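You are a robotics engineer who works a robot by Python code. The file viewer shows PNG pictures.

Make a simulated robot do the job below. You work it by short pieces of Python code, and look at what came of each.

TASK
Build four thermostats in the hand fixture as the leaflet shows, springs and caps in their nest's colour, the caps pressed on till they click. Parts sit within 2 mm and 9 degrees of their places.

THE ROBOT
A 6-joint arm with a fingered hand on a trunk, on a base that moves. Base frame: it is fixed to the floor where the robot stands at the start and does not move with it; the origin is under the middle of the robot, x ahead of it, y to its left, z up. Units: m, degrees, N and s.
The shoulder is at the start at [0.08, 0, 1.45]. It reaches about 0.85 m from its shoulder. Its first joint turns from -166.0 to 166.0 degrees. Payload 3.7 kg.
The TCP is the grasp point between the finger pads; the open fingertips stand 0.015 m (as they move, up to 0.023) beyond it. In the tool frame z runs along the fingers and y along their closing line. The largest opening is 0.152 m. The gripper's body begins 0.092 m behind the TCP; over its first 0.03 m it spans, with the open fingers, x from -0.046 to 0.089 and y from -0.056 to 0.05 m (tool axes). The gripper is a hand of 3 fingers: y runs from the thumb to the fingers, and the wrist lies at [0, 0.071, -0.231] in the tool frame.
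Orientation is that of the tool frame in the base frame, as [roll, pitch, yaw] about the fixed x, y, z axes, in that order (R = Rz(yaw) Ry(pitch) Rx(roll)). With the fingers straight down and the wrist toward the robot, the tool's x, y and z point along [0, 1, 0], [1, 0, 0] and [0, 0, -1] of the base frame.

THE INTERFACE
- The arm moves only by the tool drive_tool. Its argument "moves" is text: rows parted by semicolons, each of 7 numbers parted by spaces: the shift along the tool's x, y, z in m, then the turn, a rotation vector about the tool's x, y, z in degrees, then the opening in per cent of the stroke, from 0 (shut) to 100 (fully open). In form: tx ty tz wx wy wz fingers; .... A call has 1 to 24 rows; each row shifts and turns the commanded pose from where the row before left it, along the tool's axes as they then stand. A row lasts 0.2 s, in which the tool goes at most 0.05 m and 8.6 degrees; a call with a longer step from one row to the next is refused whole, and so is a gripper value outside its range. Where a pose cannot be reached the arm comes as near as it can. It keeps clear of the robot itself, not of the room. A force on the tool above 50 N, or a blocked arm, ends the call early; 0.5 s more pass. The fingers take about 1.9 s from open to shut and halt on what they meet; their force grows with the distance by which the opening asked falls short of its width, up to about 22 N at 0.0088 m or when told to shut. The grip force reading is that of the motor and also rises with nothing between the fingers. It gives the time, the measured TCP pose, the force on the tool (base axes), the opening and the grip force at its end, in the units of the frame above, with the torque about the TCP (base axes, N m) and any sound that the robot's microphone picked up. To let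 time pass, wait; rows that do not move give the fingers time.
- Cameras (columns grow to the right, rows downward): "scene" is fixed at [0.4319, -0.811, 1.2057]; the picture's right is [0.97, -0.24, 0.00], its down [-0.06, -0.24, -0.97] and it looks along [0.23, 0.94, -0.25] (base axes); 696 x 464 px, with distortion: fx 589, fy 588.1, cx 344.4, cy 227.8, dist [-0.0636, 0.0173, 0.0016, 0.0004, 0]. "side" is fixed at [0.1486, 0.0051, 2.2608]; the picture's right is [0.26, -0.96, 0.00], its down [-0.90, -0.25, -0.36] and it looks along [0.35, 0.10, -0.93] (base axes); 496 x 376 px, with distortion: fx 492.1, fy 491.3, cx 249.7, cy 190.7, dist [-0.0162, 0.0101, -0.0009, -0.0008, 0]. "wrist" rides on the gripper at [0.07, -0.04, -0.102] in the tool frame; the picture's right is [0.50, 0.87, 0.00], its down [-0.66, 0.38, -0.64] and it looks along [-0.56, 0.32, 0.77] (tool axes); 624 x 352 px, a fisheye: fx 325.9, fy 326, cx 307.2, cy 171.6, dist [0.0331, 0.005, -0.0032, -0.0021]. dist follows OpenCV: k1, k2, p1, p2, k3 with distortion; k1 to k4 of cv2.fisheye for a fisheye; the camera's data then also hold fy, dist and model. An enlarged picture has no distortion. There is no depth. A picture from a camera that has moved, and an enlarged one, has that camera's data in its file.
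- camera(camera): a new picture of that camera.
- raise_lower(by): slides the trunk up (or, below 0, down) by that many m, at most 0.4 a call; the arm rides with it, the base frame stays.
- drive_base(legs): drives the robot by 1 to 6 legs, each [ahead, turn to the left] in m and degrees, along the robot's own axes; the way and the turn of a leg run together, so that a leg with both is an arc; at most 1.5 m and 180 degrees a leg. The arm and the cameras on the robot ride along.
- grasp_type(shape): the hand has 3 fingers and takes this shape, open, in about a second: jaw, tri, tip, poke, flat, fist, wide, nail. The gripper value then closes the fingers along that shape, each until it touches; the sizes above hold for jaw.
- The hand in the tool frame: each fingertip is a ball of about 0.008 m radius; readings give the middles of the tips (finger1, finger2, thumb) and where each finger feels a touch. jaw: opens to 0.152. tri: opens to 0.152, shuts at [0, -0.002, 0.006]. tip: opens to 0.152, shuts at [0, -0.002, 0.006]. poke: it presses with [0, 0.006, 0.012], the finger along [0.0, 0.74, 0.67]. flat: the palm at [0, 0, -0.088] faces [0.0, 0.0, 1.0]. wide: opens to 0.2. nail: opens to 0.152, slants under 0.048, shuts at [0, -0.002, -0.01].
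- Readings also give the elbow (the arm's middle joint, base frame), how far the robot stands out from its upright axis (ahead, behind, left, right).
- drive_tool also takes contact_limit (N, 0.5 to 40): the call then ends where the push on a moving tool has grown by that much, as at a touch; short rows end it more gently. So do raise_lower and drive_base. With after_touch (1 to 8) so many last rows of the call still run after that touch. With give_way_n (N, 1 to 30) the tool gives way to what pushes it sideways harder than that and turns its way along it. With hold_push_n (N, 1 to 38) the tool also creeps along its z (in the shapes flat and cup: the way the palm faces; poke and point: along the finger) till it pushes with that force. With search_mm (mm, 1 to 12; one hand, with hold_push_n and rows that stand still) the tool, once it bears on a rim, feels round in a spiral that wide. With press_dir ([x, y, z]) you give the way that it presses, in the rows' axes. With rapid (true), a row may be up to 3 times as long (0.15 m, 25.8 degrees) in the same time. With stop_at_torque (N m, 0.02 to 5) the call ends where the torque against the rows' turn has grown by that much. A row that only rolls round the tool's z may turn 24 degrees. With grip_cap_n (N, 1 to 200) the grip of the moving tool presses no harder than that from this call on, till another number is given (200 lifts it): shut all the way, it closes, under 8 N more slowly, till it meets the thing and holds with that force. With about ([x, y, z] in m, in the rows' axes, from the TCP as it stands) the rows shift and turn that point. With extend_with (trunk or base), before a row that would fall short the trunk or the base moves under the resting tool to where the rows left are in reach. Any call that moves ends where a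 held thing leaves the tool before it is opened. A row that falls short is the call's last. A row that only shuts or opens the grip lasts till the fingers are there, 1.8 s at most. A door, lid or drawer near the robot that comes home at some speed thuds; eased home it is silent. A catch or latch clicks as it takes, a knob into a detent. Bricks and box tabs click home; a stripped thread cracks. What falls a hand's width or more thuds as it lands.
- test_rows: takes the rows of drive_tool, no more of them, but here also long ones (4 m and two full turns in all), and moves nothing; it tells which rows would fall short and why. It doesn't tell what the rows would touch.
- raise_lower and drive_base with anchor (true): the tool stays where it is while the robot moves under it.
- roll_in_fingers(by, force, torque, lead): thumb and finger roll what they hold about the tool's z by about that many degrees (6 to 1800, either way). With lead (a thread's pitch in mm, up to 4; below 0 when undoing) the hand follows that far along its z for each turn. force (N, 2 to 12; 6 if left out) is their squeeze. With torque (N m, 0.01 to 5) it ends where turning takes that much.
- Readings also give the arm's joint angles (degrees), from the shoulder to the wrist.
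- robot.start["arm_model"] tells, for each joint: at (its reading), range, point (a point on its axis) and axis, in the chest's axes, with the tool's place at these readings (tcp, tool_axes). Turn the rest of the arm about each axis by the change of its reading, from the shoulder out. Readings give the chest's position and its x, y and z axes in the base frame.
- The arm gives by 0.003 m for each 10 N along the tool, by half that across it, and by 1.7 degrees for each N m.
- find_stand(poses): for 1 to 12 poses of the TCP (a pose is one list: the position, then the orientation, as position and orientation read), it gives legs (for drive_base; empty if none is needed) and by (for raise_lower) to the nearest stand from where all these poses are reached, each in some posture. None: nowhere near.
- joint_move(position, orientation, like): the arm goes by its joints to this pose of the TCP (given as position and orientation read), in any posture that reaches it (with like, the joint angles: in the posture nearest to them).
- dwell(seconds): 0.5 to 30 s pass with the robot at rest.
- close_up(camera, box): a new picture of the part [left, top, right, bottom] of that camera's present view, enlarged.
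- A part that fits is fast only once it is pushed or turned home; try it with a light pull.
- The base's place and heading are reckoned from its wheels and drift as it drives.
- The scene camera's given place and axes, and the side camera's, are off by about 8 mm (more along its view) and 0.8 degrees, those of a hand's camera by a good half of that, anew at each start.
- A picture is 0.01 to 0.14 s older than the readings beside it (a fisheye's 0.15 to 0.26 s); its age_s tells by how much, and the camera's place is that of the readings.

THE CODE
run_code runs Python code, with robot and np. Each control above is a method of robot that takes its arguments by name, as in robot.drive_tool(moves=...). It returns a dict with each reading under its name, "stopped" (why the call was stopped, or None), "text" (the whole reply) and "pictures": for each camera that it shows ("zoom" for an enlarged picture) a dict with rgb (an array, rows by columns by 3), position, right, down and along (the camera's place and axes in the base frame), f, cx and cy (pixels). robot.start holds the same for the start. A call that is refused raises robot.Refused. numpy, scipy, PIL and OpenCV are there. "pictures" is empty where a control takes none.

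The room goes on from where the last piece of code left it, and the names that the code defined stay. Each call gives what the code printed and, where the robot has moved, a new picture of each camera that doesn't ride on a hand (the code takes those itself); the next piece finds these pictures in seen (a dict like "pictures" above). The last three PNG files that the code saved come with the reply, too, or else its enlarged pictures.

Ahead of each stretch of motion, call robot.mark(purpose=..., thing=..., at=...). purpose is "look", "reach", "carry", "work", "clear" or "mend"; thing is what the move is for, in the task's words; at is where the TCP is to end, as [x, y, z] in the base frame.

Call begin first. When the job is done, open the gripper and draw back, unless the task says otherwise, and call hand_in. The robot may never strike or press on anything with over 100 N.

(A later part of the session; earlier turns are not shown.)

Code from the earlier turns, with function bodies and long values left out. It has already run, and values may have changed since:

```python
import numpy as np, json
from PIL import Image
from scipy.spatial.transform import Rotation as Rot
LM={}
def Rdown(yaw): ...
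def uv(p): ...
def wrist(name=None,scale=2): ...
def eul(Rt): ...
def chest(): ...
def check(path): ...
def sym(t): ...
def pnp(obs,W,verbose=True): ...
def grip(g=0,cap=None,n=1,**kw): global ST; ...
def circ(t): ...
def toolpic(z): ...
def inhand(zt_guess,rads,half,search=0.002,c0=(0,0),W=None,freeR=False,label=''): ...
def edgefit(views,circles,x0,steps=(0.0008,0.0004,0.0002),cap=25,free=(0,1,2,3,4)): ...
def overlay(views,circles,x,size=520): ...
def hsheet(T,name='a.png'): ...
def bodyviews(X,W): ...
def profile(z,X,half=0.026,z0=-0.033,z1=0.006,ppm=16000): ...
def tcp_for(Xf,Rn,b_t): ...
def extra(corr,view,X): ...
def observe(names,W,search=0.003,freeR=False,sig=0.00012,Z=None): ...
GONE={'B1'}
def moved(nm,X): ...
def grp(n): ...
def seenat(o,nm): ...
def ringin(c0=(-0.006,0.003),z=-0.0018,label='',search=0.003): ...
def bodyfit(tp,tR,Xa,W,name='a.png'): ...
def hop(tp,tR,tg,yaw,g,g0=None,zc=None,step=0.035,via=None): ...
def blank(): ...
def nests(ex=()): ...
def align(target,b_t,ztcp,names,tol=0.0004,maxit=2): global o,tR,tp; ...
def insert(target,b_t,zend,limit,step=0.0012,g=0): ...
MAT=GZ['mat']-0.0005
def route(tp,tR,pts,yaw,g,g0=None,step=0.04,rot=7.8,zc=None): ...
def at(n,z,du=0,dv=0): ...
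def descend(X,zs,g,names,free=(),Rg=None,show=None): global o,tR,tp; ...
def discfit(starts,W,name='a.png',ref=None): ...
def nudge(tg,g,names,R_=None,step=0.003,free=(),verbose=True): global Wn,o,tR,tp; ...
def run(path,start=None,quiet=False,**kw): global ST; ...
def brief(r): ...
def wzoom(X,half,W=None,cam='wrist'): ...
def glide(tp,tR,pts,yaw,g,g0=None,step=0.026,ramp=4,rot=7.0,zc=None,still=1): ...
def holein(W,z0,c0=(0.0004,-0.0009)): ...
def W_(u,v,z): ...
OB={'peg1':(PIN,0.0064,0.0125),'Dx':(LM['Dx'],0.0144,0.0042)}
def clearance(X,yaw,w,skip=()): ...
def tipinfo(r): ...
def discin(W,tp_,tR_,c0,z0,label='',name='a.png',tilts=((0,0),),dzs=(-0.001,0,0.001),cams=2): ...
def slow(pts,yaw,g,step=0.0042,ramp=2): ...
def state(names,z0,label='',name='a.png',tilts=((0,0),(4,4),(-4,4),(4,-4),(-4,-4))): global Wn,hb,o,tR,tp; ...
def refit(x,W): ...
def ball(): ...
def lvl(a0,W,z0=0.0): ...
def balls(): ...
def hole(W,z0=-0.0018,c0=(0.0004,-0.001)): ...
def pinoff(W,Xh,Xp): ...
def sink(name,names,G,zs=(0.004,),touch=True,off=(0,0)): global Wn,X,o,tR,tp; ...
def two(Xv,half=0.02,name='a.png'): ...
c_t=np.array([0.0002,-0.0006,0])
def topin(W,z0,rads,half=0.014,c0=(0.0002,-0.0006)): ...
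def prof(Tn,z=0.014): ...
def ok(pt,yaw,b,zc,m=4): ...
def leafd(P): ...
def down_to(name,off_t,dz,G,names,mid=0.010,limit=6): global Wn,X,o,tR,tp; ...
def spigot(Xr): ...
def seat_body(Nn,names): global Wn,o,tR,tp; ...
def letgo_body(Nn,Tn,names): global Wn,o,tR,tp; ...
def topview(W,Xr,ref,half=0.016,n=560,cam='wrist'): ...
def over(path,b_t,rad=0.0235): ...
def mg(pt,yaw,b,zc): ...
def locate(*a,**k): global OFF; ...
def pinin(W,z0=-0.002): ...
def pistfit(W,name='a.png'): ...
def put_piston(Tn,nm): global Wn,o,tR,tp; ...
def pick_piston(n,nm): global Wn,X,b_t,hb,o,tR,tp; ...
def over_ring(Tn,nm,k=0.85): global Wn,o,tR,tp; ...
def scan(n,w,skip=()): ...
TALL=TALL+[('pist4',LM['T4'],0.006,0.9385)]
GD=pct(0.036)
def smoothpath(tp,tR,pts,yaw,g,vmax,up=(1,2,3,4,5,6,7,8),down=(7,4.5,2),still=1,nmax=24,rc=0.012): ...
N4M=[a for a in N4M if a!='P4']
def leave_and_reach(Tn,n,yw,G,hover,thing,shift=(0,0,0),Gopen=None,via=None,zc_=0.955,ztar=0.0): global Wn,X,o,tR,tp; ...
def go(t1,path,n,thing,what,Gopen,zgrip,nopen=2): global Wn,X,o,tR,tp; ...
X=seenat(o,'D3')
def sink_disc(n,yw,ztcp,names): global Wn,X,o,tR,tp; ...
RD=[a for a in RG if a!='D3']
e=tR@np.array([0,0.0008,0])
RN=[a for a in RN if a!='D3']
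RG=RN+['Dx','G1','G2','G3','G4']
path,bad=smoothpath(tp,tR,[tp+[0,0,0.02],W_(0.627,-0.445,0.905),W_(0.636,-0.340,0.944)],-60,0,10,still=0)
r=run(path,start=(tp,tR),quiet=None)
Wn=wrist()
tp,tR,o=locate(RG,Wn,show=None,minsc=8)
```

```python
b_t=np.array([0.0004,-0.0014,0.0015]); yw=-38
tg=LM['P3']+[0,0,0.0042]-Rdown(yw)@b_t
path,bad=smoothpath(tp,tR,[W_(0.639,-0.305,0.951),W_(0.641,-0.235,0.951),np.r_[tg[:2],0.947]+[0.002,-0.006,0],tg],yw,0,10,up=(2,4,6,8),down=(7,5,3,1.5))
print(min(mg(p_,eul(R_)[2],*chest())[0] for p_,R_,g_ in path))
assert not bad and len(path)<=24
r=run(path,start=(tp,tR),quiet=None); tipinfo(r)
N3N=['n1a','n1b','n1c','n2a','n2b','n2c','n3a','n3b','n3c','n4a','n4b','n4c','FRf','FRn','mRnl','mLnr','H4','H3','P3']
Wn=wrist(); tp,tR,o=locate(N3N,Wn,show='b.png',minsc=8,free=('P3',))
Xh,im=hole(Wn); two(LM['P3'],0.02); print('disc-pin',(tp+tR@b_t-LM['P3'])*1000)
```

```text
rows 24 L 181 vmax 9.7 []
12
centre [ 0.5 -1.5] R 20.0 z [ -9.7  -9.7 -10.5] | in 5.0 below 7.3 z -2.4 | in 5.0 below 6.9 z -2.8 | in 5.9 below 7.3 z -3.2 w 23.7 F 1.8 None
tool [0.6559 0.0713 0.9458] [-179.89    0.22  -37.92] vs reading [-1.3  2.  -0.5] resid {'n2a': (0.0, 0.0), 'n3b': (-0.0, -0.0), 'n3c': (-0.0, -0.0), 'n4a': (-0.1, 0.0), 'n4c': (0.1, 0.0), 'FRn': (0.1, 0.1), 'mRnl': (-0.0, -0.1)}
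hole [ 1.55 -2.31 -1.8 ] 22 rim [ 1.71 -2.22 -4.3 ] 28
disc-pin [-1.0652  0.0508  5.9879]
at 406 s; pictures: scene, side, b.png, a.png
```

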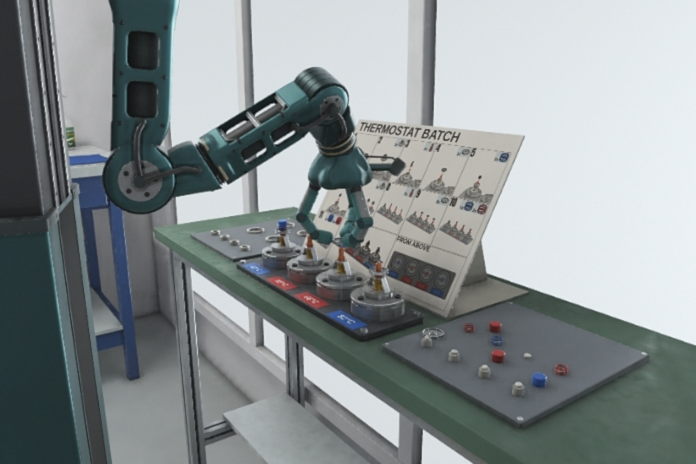

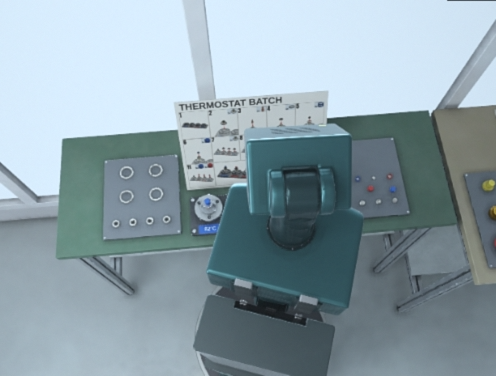

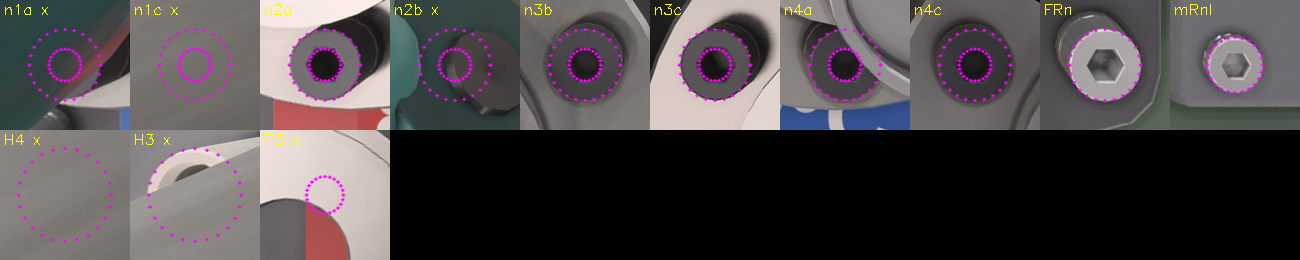

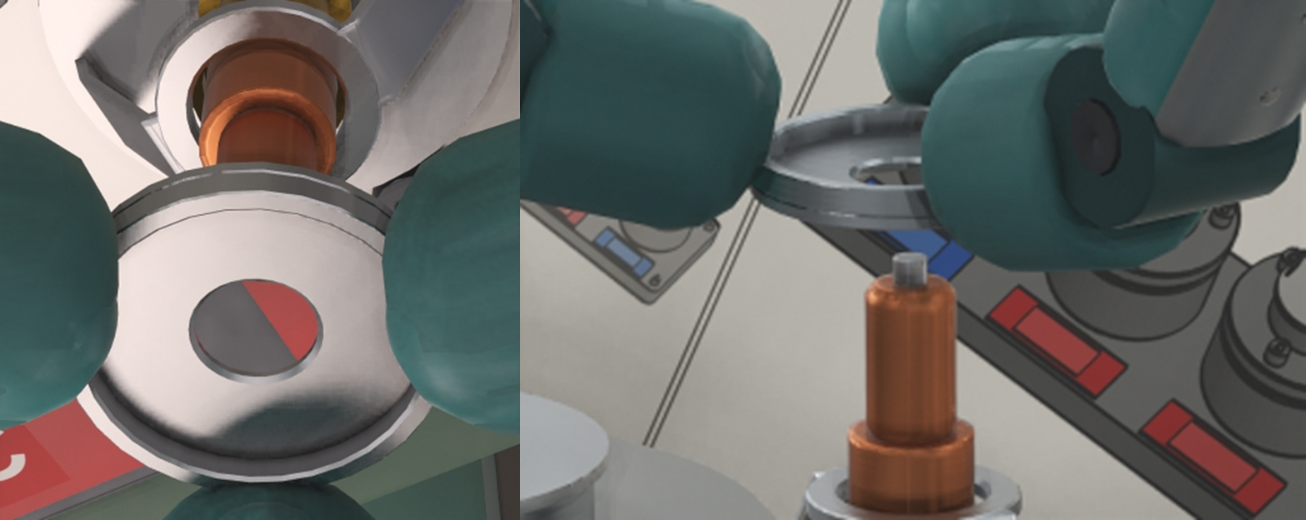

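```python
def round_pin(Pn,e,names):
    global tp,tR,o,Wn,Xh
    D_=(tp+tR@b_t-LM[Pn])[2]+0.001
    r=run([(tp+e-[0,0,D_*f],tR,0) for f in (0.16,0.41,0.7,0.92,1,1)],start=(tp,tR),quiet=None,contact_limit=2); tipinfo(r)
    Wn=wrist(); tp,tR,o=locate(names,Wn,show=None,minsc=8,free=(Pn,))
    Xh,im=hole(Wn); two(LM[Pn],0.016); P=seenat(o,Pn) if Pn in o else LM[Pn]; print('disc-pin',(tp+tR@b_t-P)*1000,Pn in o); return P
P=round_pin('P3',np.array([0.0002,0,0]),N3N)
```

```text
centre [ 0.5 -1.5] R 20.0 z [ -9.7  -9.7 -10.5] | in 5.3 below 6.0 z -3.7 | in 5.6 below 6.8 z -2.9 | in 6.3 below 8.0 z -2.5 w 23.7 F 1.8 None
tool [0.657  0.0713 0.9388] [-179.83    0.27  -37.84] vs reading [-1.7  2.6  0.4] resid {'n2a': (-0.1, 0.0), 'n3b': (0.0, -0.0), 'n3c': (-0.1, -0.0), 'n4a': (-0.2, 0.0), 'n4c': (0.1, -0.0), 'FRn': (0.1, 0.1), 'mRnl': (-0.0, -0.0), 'H3': (0.1, -0.1), 'P3': (0.1, 0.1)}
hole [ 1.57 -2.41 -1.8 ] 23 rim [ 1.71 -2.23 -4.3 ] 28
disc-pin [-0.0783  0.0211 -1.0022] True
at 407 s; pictures: scene, side, a.png
```

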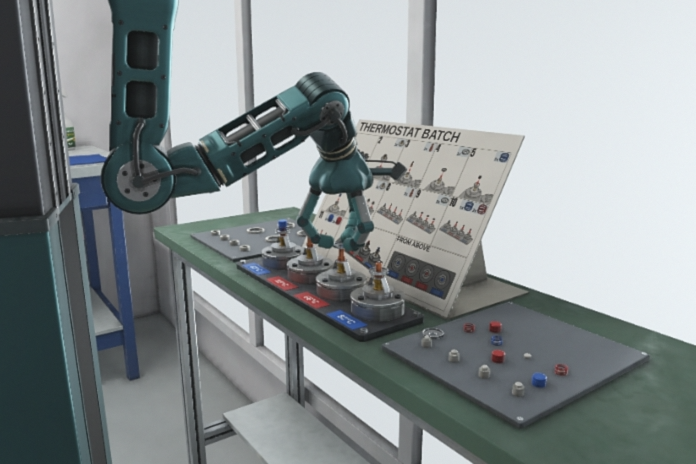

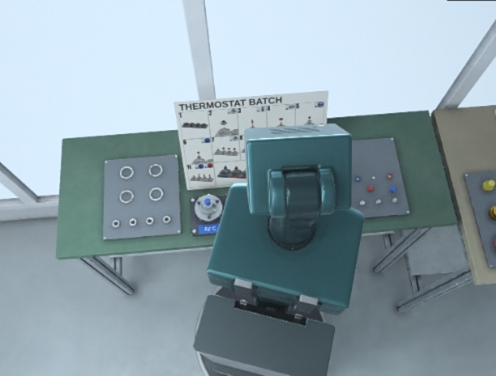

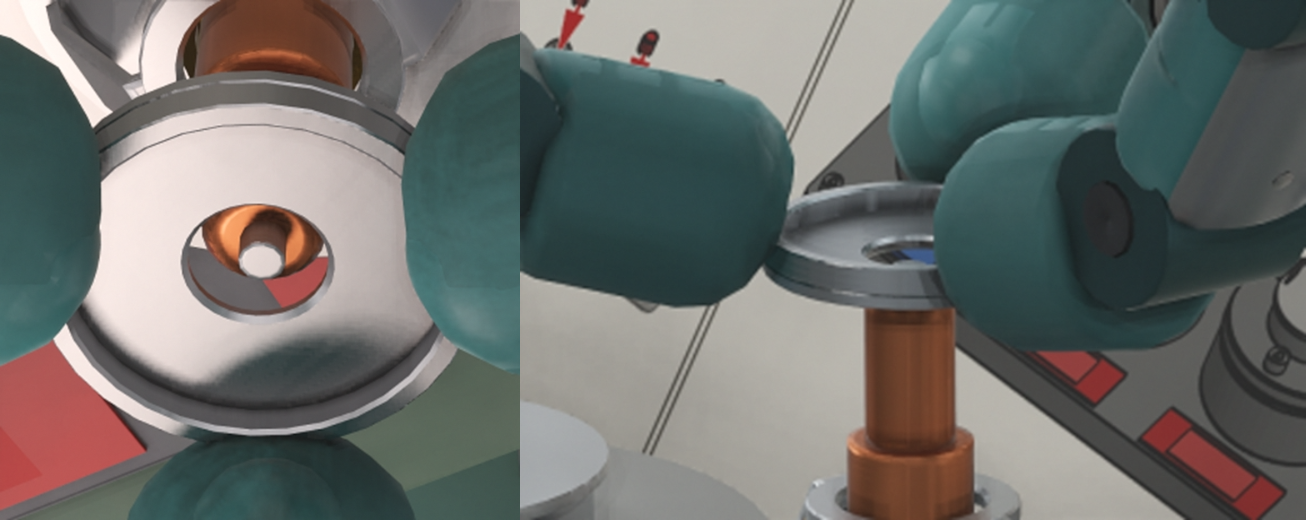

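```python
def down_stem(Tn,e,names,zt=0.0073):
    global tp,tR,o,Wn,Xh
    D_=tp[2]-(LM[Tn][2]+zt)
    r=run([(tp+e-[0,0,dz],tR,0) for dz in (0.0006,0.0016,0.003,0.005,0.0072,0.0095,0.0118,0.014,D_-0.0008,D_,D_)],start=(tp,tR),quiet=None,contact_limit=2); tipinfo(r); print(r['contact_force'])
    Wn=wrist(); tp,tR,o=locate(names,Wn,show=None,minsc=8)
    Xh,im=hole(Wn); two(LM[Tn]+[0,0,0.012],0.02); print('disc-ring',(tp+tR@b_t-LM[Tn])*1000)
N3M=[a for a in N3N if a!='P3']
down_stem('T3',np.array([-0.0002,0,0]),N3M)
```

```text
STOPPED stopped in row 11: the force on the tool changed by as much as was asked; the commanded pose now lies on the row's line, as far along as the tool got
centre [ 0.9 -1.7] R 19.7 z [ -9.7  -9.3 -10.5] | in 5.6 below 6.3 z -3.4 | in 4.5 below 6.0 z -3.3 | in 7.1 below 7.5 z -3.0 w 23.6 F 2.0 stopped in row 11: the force on the tool changed by as much as was asked; the commanded pose now lies on the row's line, as far along as the tool got
[0.2, 0.1, 0.2]
tool [0.6564 0.0716 0.9217] [-179.82    0.26  -37.85] vs reading [-1.3  1.7 -0.9] resid {'n2a': (-0.1, 0.1), 'n3b': (-0.0, 0.0), 'n3c': (0.1, -0.1), 'n4a': (-0.2, 0.0), 'n4c': (0.0, -0.0), 'FRn': (0.0, -0.0), 'mRnl': (0.0, 0.0), 'H3': (0.0, -0.0)}
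hole [ 1.47 -2.12 -1.8 ] 16 rim [ 1.27 -2.05 -4.3 ] 29
disc-ring [-0.6227  0.3998  5.3253]
at 410 s; pictures: scene, side, a.png
```

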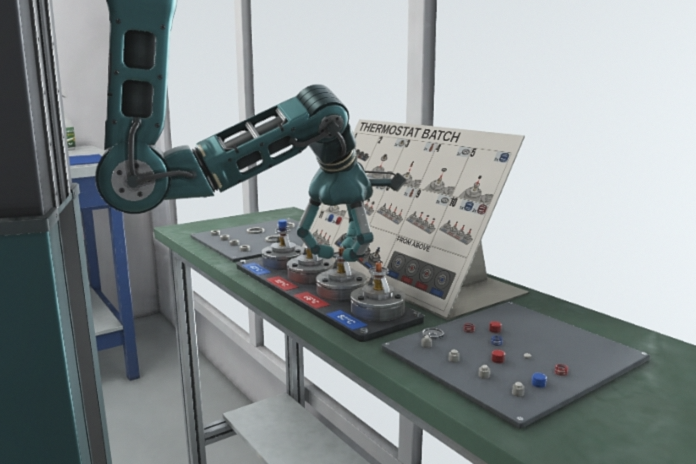

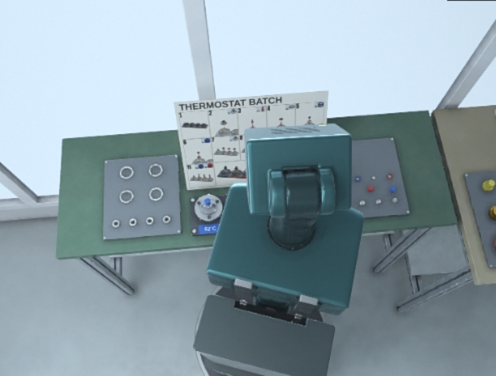

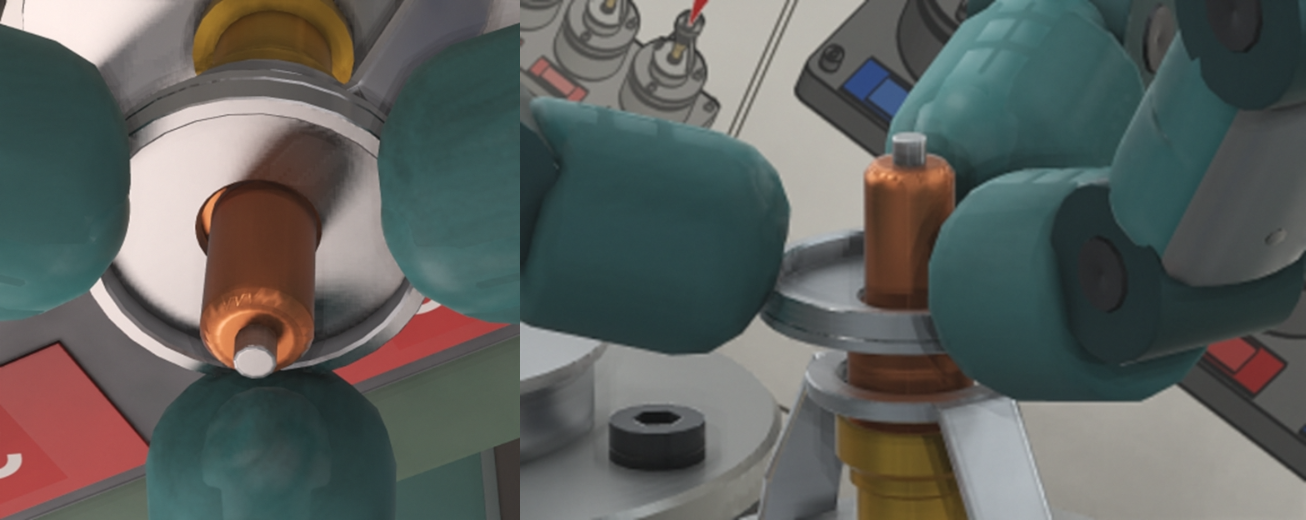

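```python
t1,path,bad,tg=leave_and_reach('T3','Dx',-27,GD,0.016,'disc',shift=(0.0003,-0.0002,0.0004),via=[W_(0.642,-0.27,0.955),W_(0.648,-0.33,0.945)])
print([round(eul(R_)[2]) for _,R_,_ in path],[np.round(uv(p_),3).tolist() for p_,_,_ in path])
def fingerpts(p_,R_,w=0.036):
    out=[]
    for a in (-90,30,150):
        e=np.array([np.cos(np.radians(a)),np.sin(np.radians(a)),0])
        out+= [p_+R_@(e*(w/2+r_)+[0,0,-h_]) for r_,h_ in ((0.009,0.010),(0.03,0.012),(0.04,0.03),(0.05,0.05))]
    return out
def hitcheck(path,w=0.036):
    res={}
    for p_,R_,_ in path:
        for q in fingerpts(p_,R_,w):
            res['leaf']=min(res.get('leaf',9),leafd(q)-0.0105)
            for nm_,P_,r_,h_ in TALL:
                d=np.hypot(max(0,np.linalg.norm((q-P_)[:2])-r_),max(0,q[2]-h_))-0.0105; res[nm_]=min(res.get(nm_,9),d)
    return {k:round(v*1000) for k,v in res.items() if v<0.03}
TALL=[('cap1',LM['T1'],0.0145,0.9425)]+[('pist%d'%i,LM['T%d'%i],0.0045,0.9385) for i in (2,3,4)]+[('disc%d'%i,LM['T%d'%i],0.0145,0.925) for i in (2,3,4)]+[('nest%d'%i,LM['N%d'%i],0.04,0.8935) for i in (1,2,3,4)]
print(hitcheck(path[3:]+[(np.r_[tg[:2],MAT-0.0015],Rdown(-27),0)])); blank()
```

```text
rows 18 L 279 vmax 28.9 []
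margin 2 [('body3', 11), ('body4', 27), ('pist3', -13), ('pist4', 11)] leaf 0.027
[[0.0, 0.0, 4.0], [0.0, 0.0, 13.0], [0.0, -0.0, 25.0], [4.0, -10.0, 33.0], [11.0, -28.0, 33.0]]
[-38, -38, -38, -37, -36, -35, -33, -32, -30, -29, -28, -27, -27, -27, -27, -27, -27, -27] [[0.64, -0.163, 0.926], [0.64, -0.163, 0.935], [0.64, -0.163, 0.947], [0.64, -0.174, 0.955], [0.641, -0.193, 0.955], [0.641, -0.217, 0.955], [0.642, -0.246, 0.955], [0.643, -0.275, 0.954], [0.645, -0.303, 0.949], [0.648, -0.331, 0.942], [0.65, -0.348, 0.919], [0.652, -0.36, 0.902], [0.653, -0.364, 0.889], [0.653, -0.365, 0.881], [0.653, -0.365, 0.876], [0.653, -0.365, 0.874], [0.653, -0.365, 0.874], [0.653, -0.365, 0.874]]
{'leaf': 14, 'pist3': 21, 'pist4': 17, 'disc4': 29}
at 410 s; pictures: a.png
```

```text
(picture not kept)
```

```python
def reyaw(path,t1,R0_,knots):
    """yaw as a function of v along the path: knots [(v,yaw)...], tilt fades out"""
    vs=np.array([k[0] for k in knots]); ys=np.array([k[1] for k in knots]); i=np.argsort(vs); y0=eul(R0_)[2]; tilt=Rot.from_matrix(R0_@Rdown(y0).T).as_rotvec(); v0=uv(t1)[1]; vE=uv(path[-1][0])[1]
    Y=np.array([np.interp(uv(p_)[1],vs[i],ys[i]) for p_,_,_ in path]); Y[1:-1]=0.5*Y[1:-1]+0.25*(Y[:-2]+Y[2:]); Y[-3:]=ys[-1]
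    out=[(p_,Rot.from_rotvec(tilt*(1-np.clip((uv(p_)[1]-v0)/(vE-v0),0,1))).as_matrix()@Rdown(y),g_) for (p_,_,g_),y in zip(path,Y)]
    print('margin',min(mg(p_,eul(R_)[2],*chest())[0] for p_,R_,g_ in out),'max turn %.1f'%np.abs(np.diff(Y)).max(),check(out)); return out
path=reyaw(path,t1,tR,[(-0.163,eul(tR)[2]),(-0.29,-40),(-0.365,-27)]); print(hitcheck(path[3:]))
RX=RN+['G1','G2','G3','G4']
def go(t1,path,n,thing,what,Gopen,zgrip,nopen=2,names=None):
    global tp,tR,o,Wn,X
    robot.mark(purpose='clear',thing=what,at=[float(x) for x in t1])
    r=run([(t1,tR,Gopen)]*nopen,start=(tp,tR),quiet=None); tipinfo(r)
    robot.mark(purpose='reach',thing=thing,at=[float(x) for x in np.r_[LM[n][:2],zgrip]])
    r=run(path,start=(t1,tR),quiet=None); print(r['contact_force'],r['orientation'])
    Wn=wrist(); tp,tR,o=locate(names or RX+[n],Wn,show='a.png',minsc=8,free=(n,))
    X=seenat(o,n) if n in o else LM[n]; print('part in tool',tR.T@(X-tp)*1000,n in o,'over mat',(tp[2]-MAT)*1000)
go(t1,path,'Dx','disc','disc in nest 3',GD,MAT-0.0012)
Image.fromarray(prof('T3')).save('b.png'); two(X,0.04,'c.png')
```

```text
margin 6 max turn 3.6 []
{'leaf': 23, 'pist3': 21, 'pist4': 17, 'disc4': 29}
centre [ 0.6 -0. ] R 25.8 z [ -9.3 -10.2  -9.5] w 35.3 F 0.1 None
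[0.1, -0.6, -0.3] [179.8, -0.1, -27.2]
tool [ 0.7403 -0.1127  0.8739] [179.73   0.12 -27.12] vs reading [-0.1  2.5  0.2] resid {'S1': (0.0, 0.0), 'CR2': (-0.1, -0.6), 'FRn': (0.2, 0.0), 'n4a': (-0.2, -0.0), 'n4b': (0.1, -0.0), 'G1': (-0.1, -0.2), 'G3': (0.0, 0.1), 'Dx': (0.5, 0.0)}
part in tool [-0.299   0.112  11.6064] True over mat 15.80504468567212
at 415 s; pictures: scene, side, a.png, b.png, c.png
```

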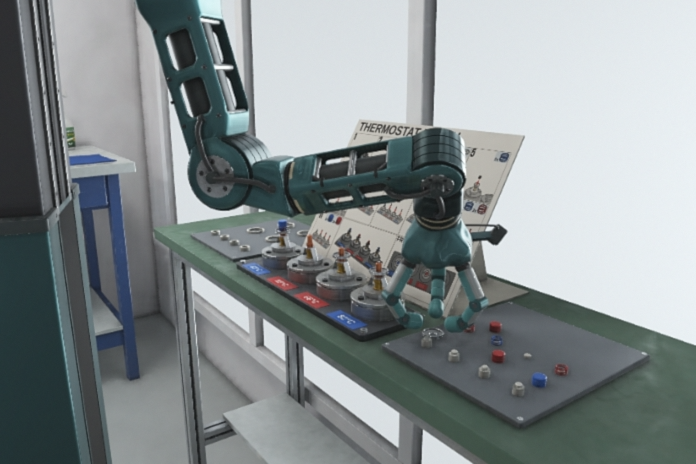

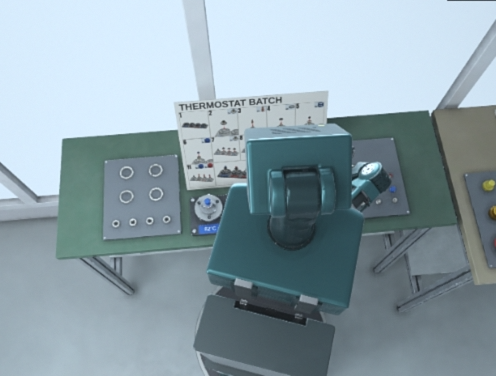

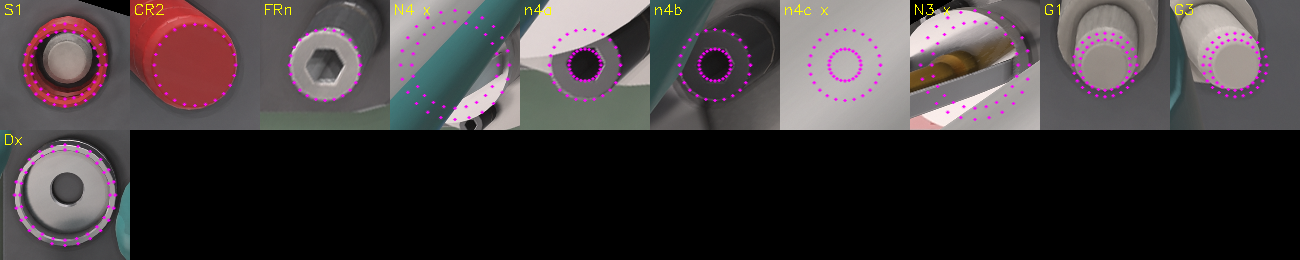

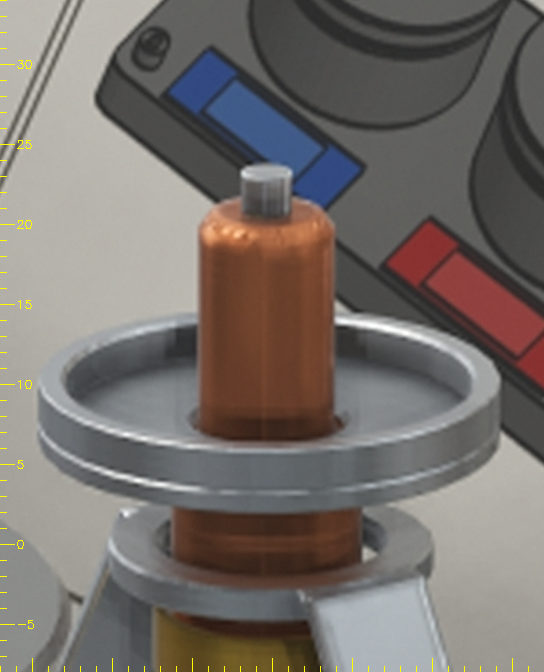

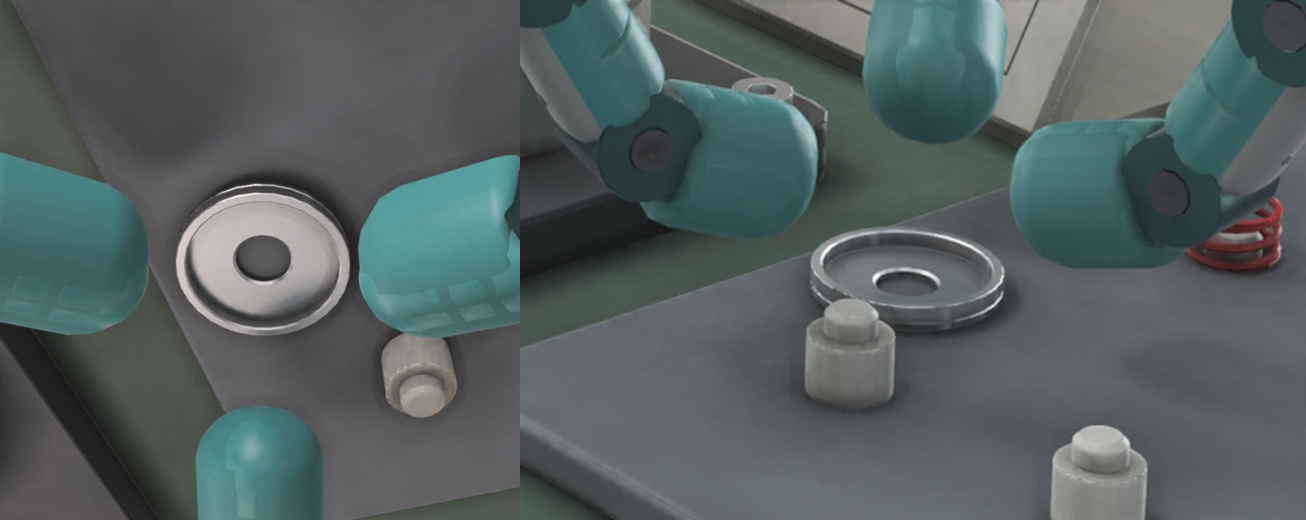

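```python
RXX=[a for a in RX if a not in ('N3','N4')]
LM['Dx'][:2]=X[:2]
tg=np.r_[(X-tR@c_t)[:2],MAT-0.0003]; e=(tg-tp); e[:2]*=0.6; print(e*1000)
r=run([(tp+e*[f,f,g_],tR,GD) for f,g_ in ((0.8,0.15),(1,0.4),(1,0.65),(1,0.85),(1,0.96),(1,1),(1,1))],start=(tp,tR),contact_limit=3); tipinfo(r); print(r['orientation'])
Wn=wrist(); tp,tR,o=locate(RXX+['Dx'],Wn,show=None,minsc=8)
X=seenat(o,'Dx'); print('disc in tool',tR.T@(X-tp)*1000,'over mat',(tp[2]-MAT)*1000); two(X,0.03)
```

```text
[ -0.4891  -0.2659 -16.105 ]
t: 416.4 | contact_force: [-0.8, 0.1, -1.1] | grip_width: 0.0353 | grip_force: 0.0 | fingertips: [[0.0232, 0.0125, -0.0093], [-0.0218, 0.0127, -0.0102], [0.0001, -0.0258, -0.0095]]
centre [ 0.6 -0. ] R 25.8 z [ -9.3 -10.2  -9.5] w 35.3 F 0.0 None
[179.7, -0.1, -27.2]
tool [ 0.7394 -0.1125  0.859 ] [179.7    0.17 -27.15] vs reading [-0.4  2.3  0.5] resid {'S1': (0.0, 0.0), 'CR2': (-0.2, -0.6), 'mRnl': (0.1, -0.3), 'FRn': (0.1, 0.1), 'n4a': (-0.1, -0.0), 'G1': (-0.1, -0.2), 'G3': (-0.0, 0.0), 'Dx': (0.1, 0.0)}
disc in tool [ 0.5565 -0.0596 -3.2511] over mat 0.9509940574098374
at 416 s; pictures: scene, side, a.png
```

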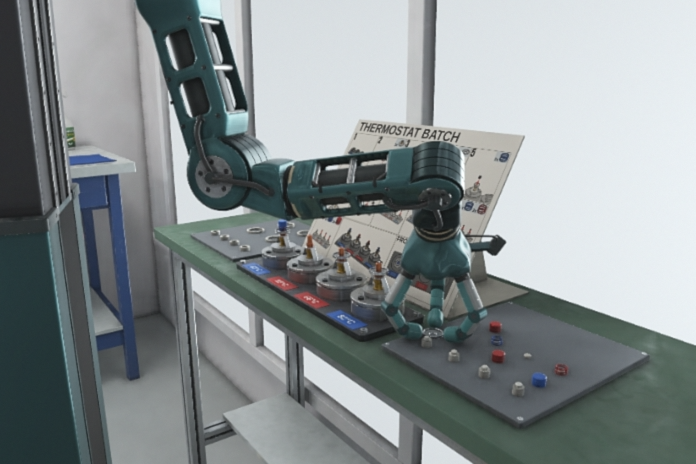

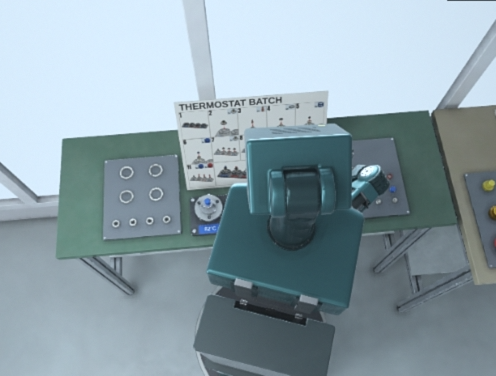

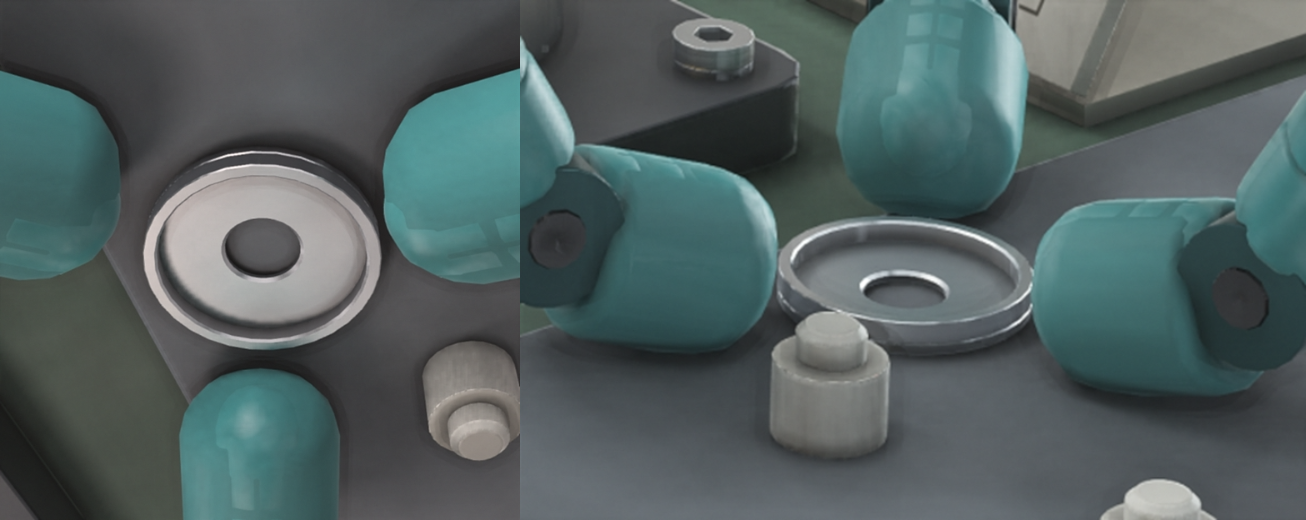

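```python
r=run([(tp-[0,0,0.001],tR,GD)],start=(tp,tR),quiet=None)
r=grip(0,cap=2,n=2); tipinfo(r)
Wn=wrist(); tp,tR,o=locate(RXX,Wn,show=None,minsc=8,verbose=False); print((tp[2]-MAT)*1000)
Xh,im=hole(Wn); two(LM['Dx'],0.03)
```

```text
t: 418.0 | contact_force: [0.6, -0.7, 0.3] | mean force: [-0.35, 0.13, 0.94] | grip_width: 0.0242 | grip_force: 2.0 | fingertips: [[0.0178, 0.0095, -0.0102], [-0.0164, 0.0101, -0.0105], [-0.0004, -0.0196, -0.0096]] | touch: [[0.0115, 0.0082, -0.0037], [-0.0121, 0.0076, -0.0041], [0.0005, -0.0136, -0.0051]]
centre [0.5 0.1] R 19.7 z [-10.2 -10.5  -9.6] | in 6.4 below 6.5 z -3.7 | in 5.0 below 6.4 z -4.1 | in 6.1 below 4.5 z -5.1 w 24.2 F 2.0 None
-0.19057317869108914
hole [ 1.28 -0.6  -1.8 ] 23 rim [ 1.16 -0.5  -4.3 ] 31
at 418 s; pictures: scene, side, a.png
```

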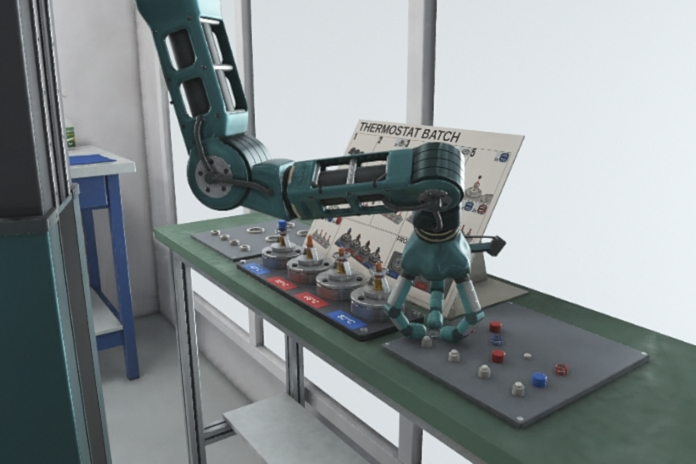

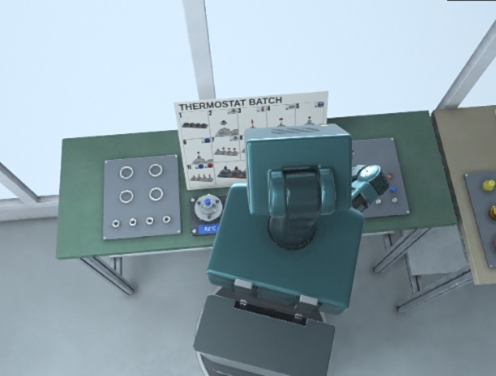

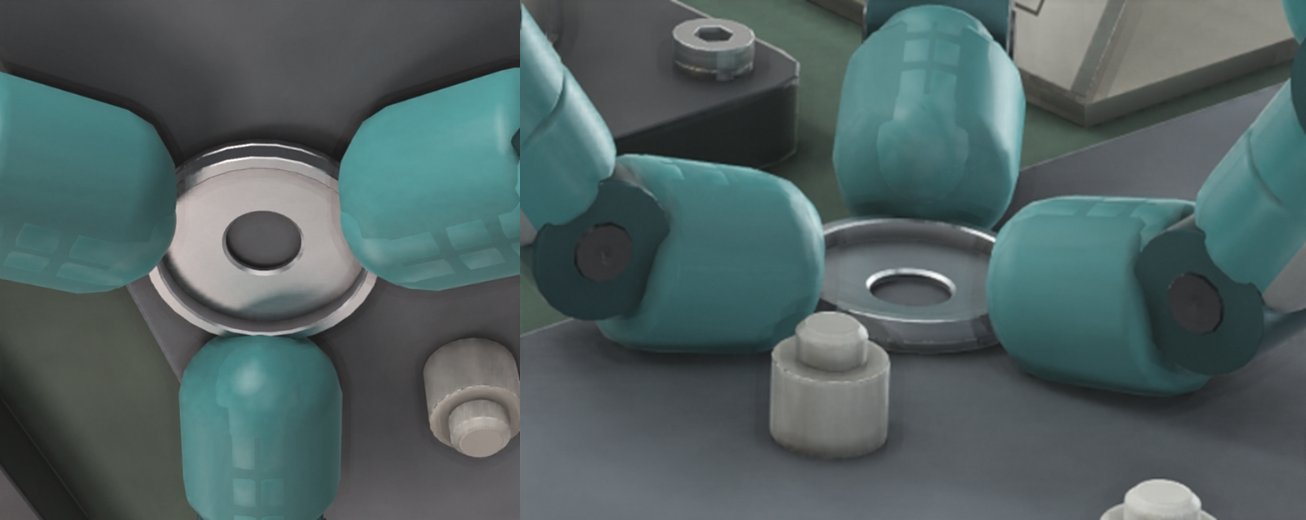

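```python
robot.mark(purpose='carry',thing='disc to nest 2',at=[float(x) for x in LM['T2']+[0,0,0.0073]])
r=run([(tp+[0,0,dz],tR,0) for dz in (0.0006,0.0015,0.0026,0.0037,0.0045,0.0048,0.0048)],start=(tp,tR),quiet=None); tipinfo(r); print(r['contact_force'])
Wn=wrist(); tp,tR,o=locate(RXX,Wn,show=None,minsc=8,verbose=False); print((tp[2]-MAT)*1000)
Xh,im=hole(Wn); two(LM['Dx'],0.03)
```

```text
centre [0.5 0.1] R 19.7 z [-10.1 -10.5  -9.6] | in 5.5 below 7.6 z -2.5 | in 4.5 below 7.1 z -3.4 | in 5.4 below 6.3 z -3.3 w 24.5 F 2.1 None
[-0.3, -0.8, 0.5]
3.3003006363443443
hole [ 1.32 -1.62 -1.8 ] 24 rim [ 1.25 -1.46 -4.3 ] 31
at 420 s; pictures: scene, side, a.png
```

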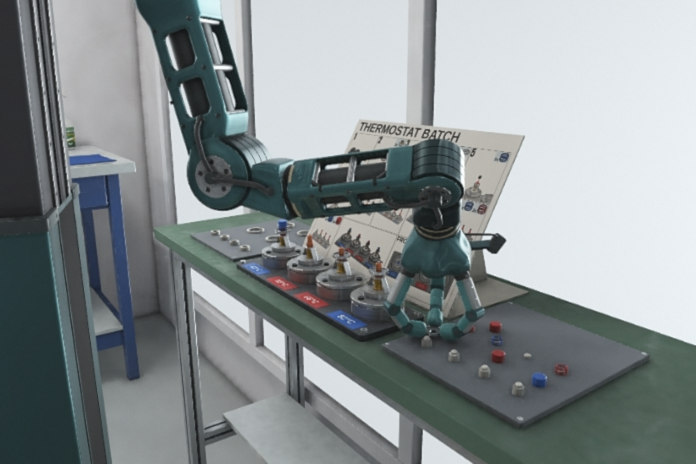

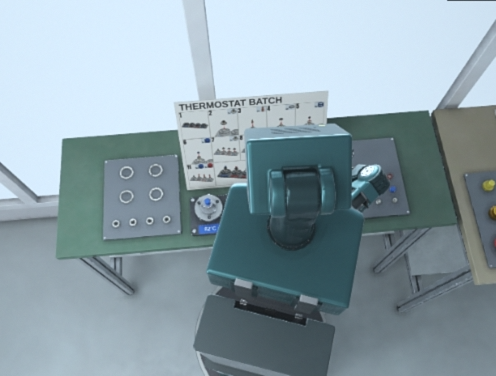

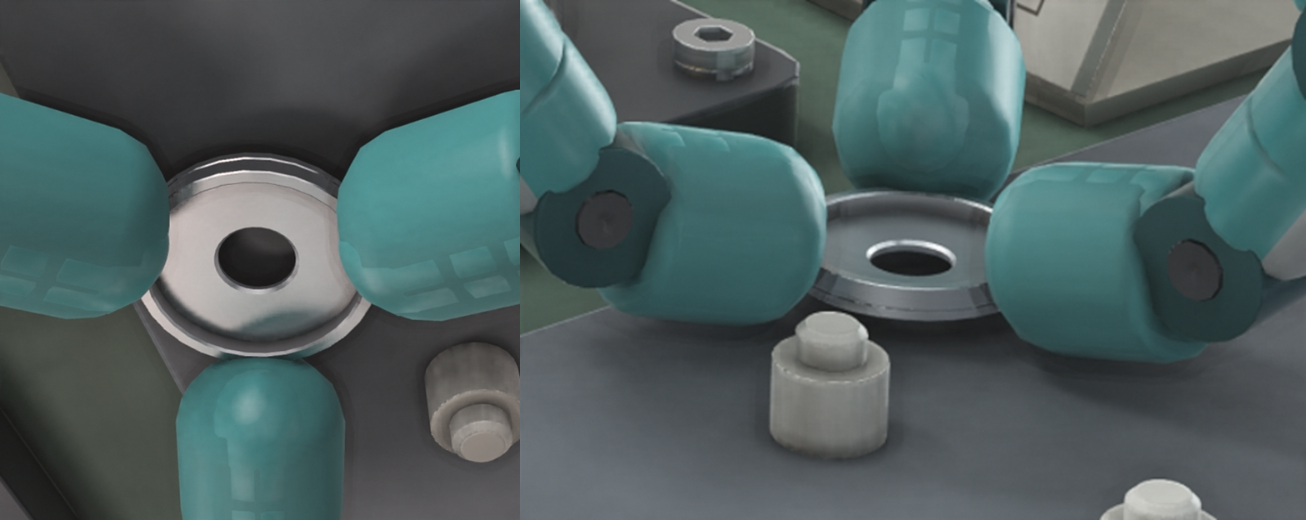

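```python
GONE.add('Dx'); OB.pop('Dx')
path,bad=smoothpath(tp,tR,[tp+[0,0,0.035],W_(0.647,-0.345,0.928),W_(0.643,-0.305,0.950),W_(0.642,-0.252,0.951)],-40,0,10,still=0,rc=0.016)
path=reyaw(path,tp,tR,[(-0.365,eul(tR)[2]),(-0.32,-40),(-0.25,-40)]); print(hitcheck(path,0.024))
assert not check(path) and len(path)<=24 and min(hitcheck(path,0.024).values())>=6
r=run(path,start=(tp,tR),quiet=None); tipinfo(r)
Wn=wrist(); tp,tR,o=locate(N4M,Wn,show=None,minsc=8)
Xh,im=hole(Wn); two(tp,0.03)
```

```text
rows 24 L 170 vmax 9.5 []
margin 8 max turn 2.3 []
{'leaf': 20, 'pist4': 15, 'disc4': 25}
centre [0.5 0.1] R 19.7 z [-10.1 -10.5  -9.6] | in 5.3 below 7.6 z -2.5 | in 4.6 below 6.8 z -3.7 | in 4.3 below 7.2 z -2.4 w 24.0 F 2.2 None
tool [ 0.6884 -0.0131  0.9508] [-179.5    -0.08  -39.88] vs reading [ 0.8  1.5 -0.4] resid {'n2a': (0.0, 0.0), 'n3a': (0.0, -0.1), 'n4b': (0.0, -0.0), 'n4c': (-0.0, 0.1), 'mRnl': (-0.0, -0.0)}
hole [ 1.54 -1.82 -1.8 ] 24 rim [ 1.33 -1.7  -4.3 ] 30
at 425 s; pictures: scene, side, a.png
```

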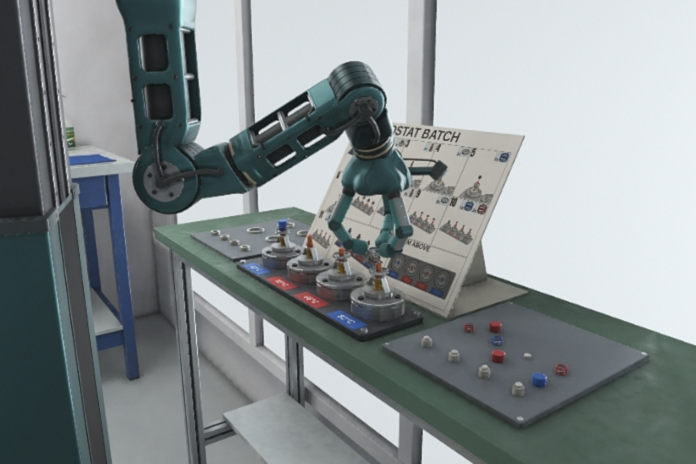

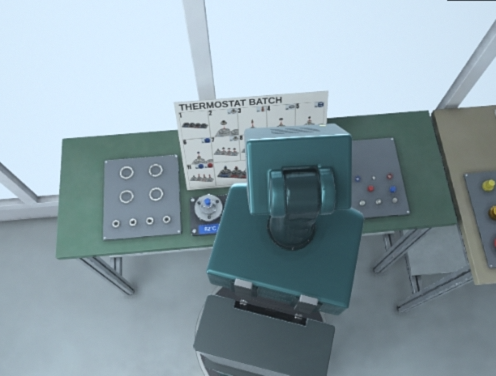

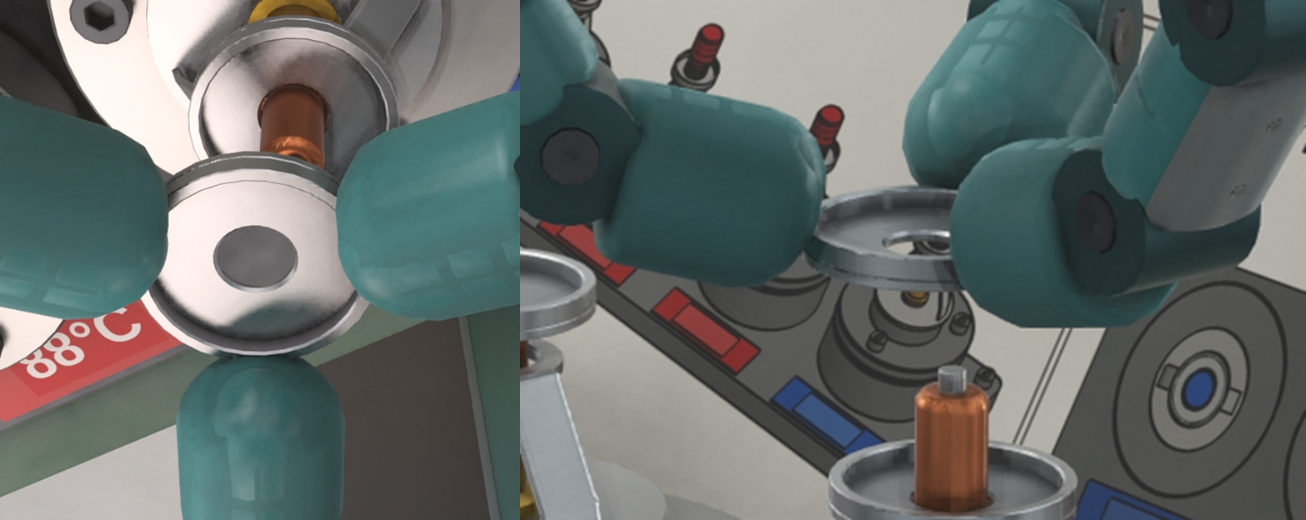

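```python
b_t=np.array([0.0004,-0.001,0.0015]); yw=-22
tg=LM['P2']+[0,0,0.004]-Rdown(yw)@b_t
path,bad=smoothpath(tp,tR,[W_(0.641,-0.14,0.951),np.r_[tg[:2],0.9465]+[0.002,-0.006,0],tg],yw,0,10,up=(2,4,6,8),down=(7,5,3,1.5))
print(min(mg(p_,eul(R_)[2],*chest())[0] for p_,R_,g_ in path),hitcheck(path+[(LM['T2']+[0,0,0.007],Rdown(yw),0)],0.036))
assert not bad and len(path)<=24
r=run(path,start=(tp,tR),quiet=None); tipinfo(r)
N2N=['n1a','n1b','n1c','n2a','n2b','n2c','n3a','n3b','n3c','n4a','n4b','n4c','FRf','FRn','FLf','mRnl','mLnr','H4','H3','P2']
Wn=wrist(); tp,tR,o=locate(N2N,Wn,show='b.png',minsc=8,free=('P2',))
Xh,im=hole(Wn); two(LM['P2'],0.02); print('disc-pin',(tp+tR@b_t-LM['P2'])*1000)
```

```text
rows 24 L 185 vmax 9.9 []
12 {'pist2': 12, 'pist3': 12, 'pist4': 12, 'disc2': 4, 'disc3': 24, 'disc4': 25, 'nest2': 28}
centre [0.5 0.1] R 19.7 z [-10.1 -10.5  -9.6] | in 5.4 below 7.2 z -2.9 | in 5.3 below 8.6 z -1.9 | in 5.0 below 7.5 z -2.1 w 23.5 F 1.6 None
tool [0.6237 0.161  0.9441] [179.7    0.3  -22.12] vs reading [0.2 1.1 0.9] resid {'n1b': (-0.0, 0.1), 'n1c': (0.1, 0.0), 'n2b': (0.0, -0.1), 'n2c': (-0.2, 0.2), 'n3a': (-0.1, -0.0), 'n3b': (0.0, -0.0), 'n3c': (0.0, -0.1), 'n4a': (-0.1, -0.1), 'n4c': (0.0, 0.1), 'FRn': (0.1, 0.1), 'FLf': (-0.0, -0.0), 'H4': (0.1, -0.0), 'H3': (0.0, -0.1), 'P2': (-0.7, 0.8)}
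hole [ 1.84 -2.2  -1.8 ] 24 rim [ 1.81 -1.99 -4.3 ] 28
disc-pin [-0.4281  0.8009  4.2582]
at 430 s; pictures: scene, side, b.png, a.png
```

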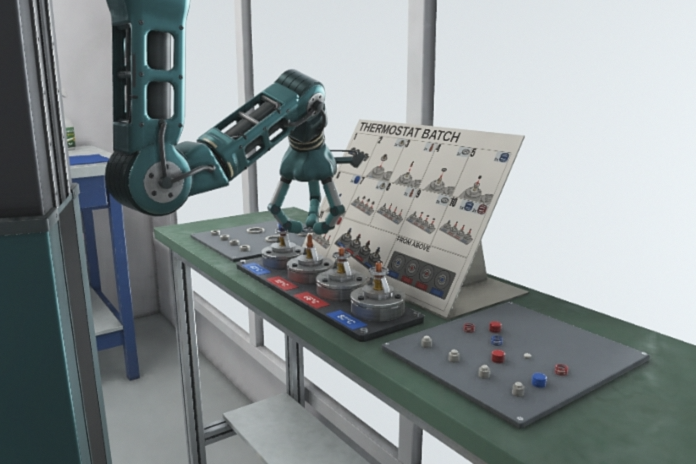

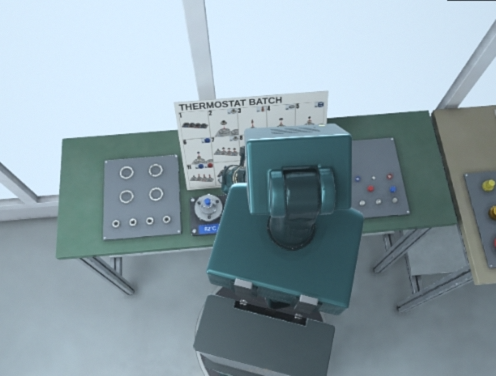

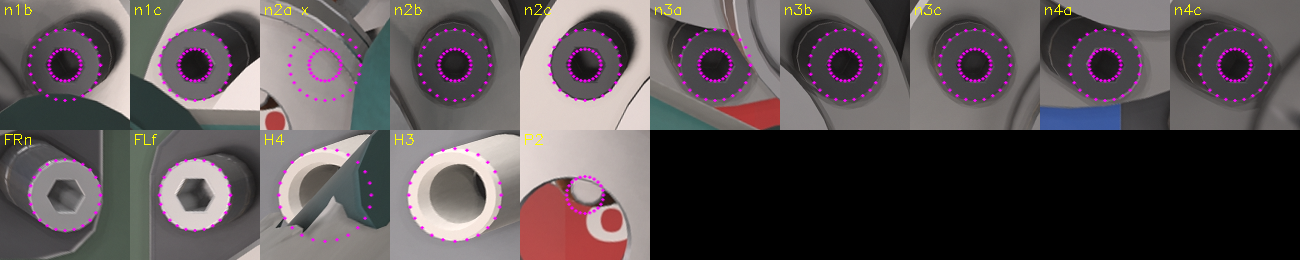

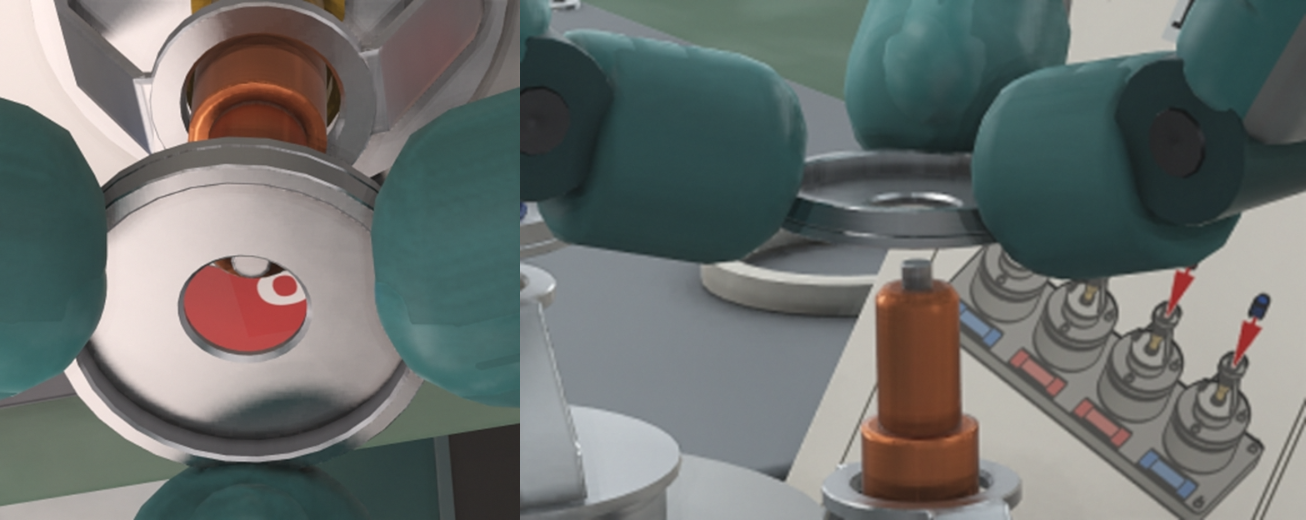

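```python
P=round_pin('P2',np.array([-0.0002,-0.0003,0]),N2N)
```

```text
centre [0.5 0.1] R 19.7 z [-10.1 -10.5  -9.6] | in 6.7 below 7.1 z -3.0 | in 5.5 below 6.9 z -3.6 | in 4.4 below 6.3 z -3.3 w 23.9 F 2.2 None
tool [0.6232 0.1608 0.9393] [179.72   0.31 -22.14] vs reading [-0.6  1.3  0.8] resid {'n1b': (-0.1, 0.1), 'n1c': (0.2, 0.0), 'n2b': (0.0, -0.1), 'n2c': (-0.2, 0.2), 'n3a': (-0.0, -0.1), 'n3b': (0.0, -0.0), 'n3c': (0.0, -0.1), 'n4a': (-0.0, -0.0), 'n4c': (-0.0, 0.1), 'FRn': (0.1, 0.1), 'FLf': (-0.0, -0.0), 'H4': (0.0, -0.1), 'H3': (0.1, -0.0), 'P2': (-0.0, 0.8)}
hole [ 1.64 -2.1  -1.8 ] 24 rim [ 1.43 -1.89 -4.3 ] 29
disc-pin [-0.9072 -0.1514 -0.5031] True
at 431 s; pictures: scene, side, a.png
```

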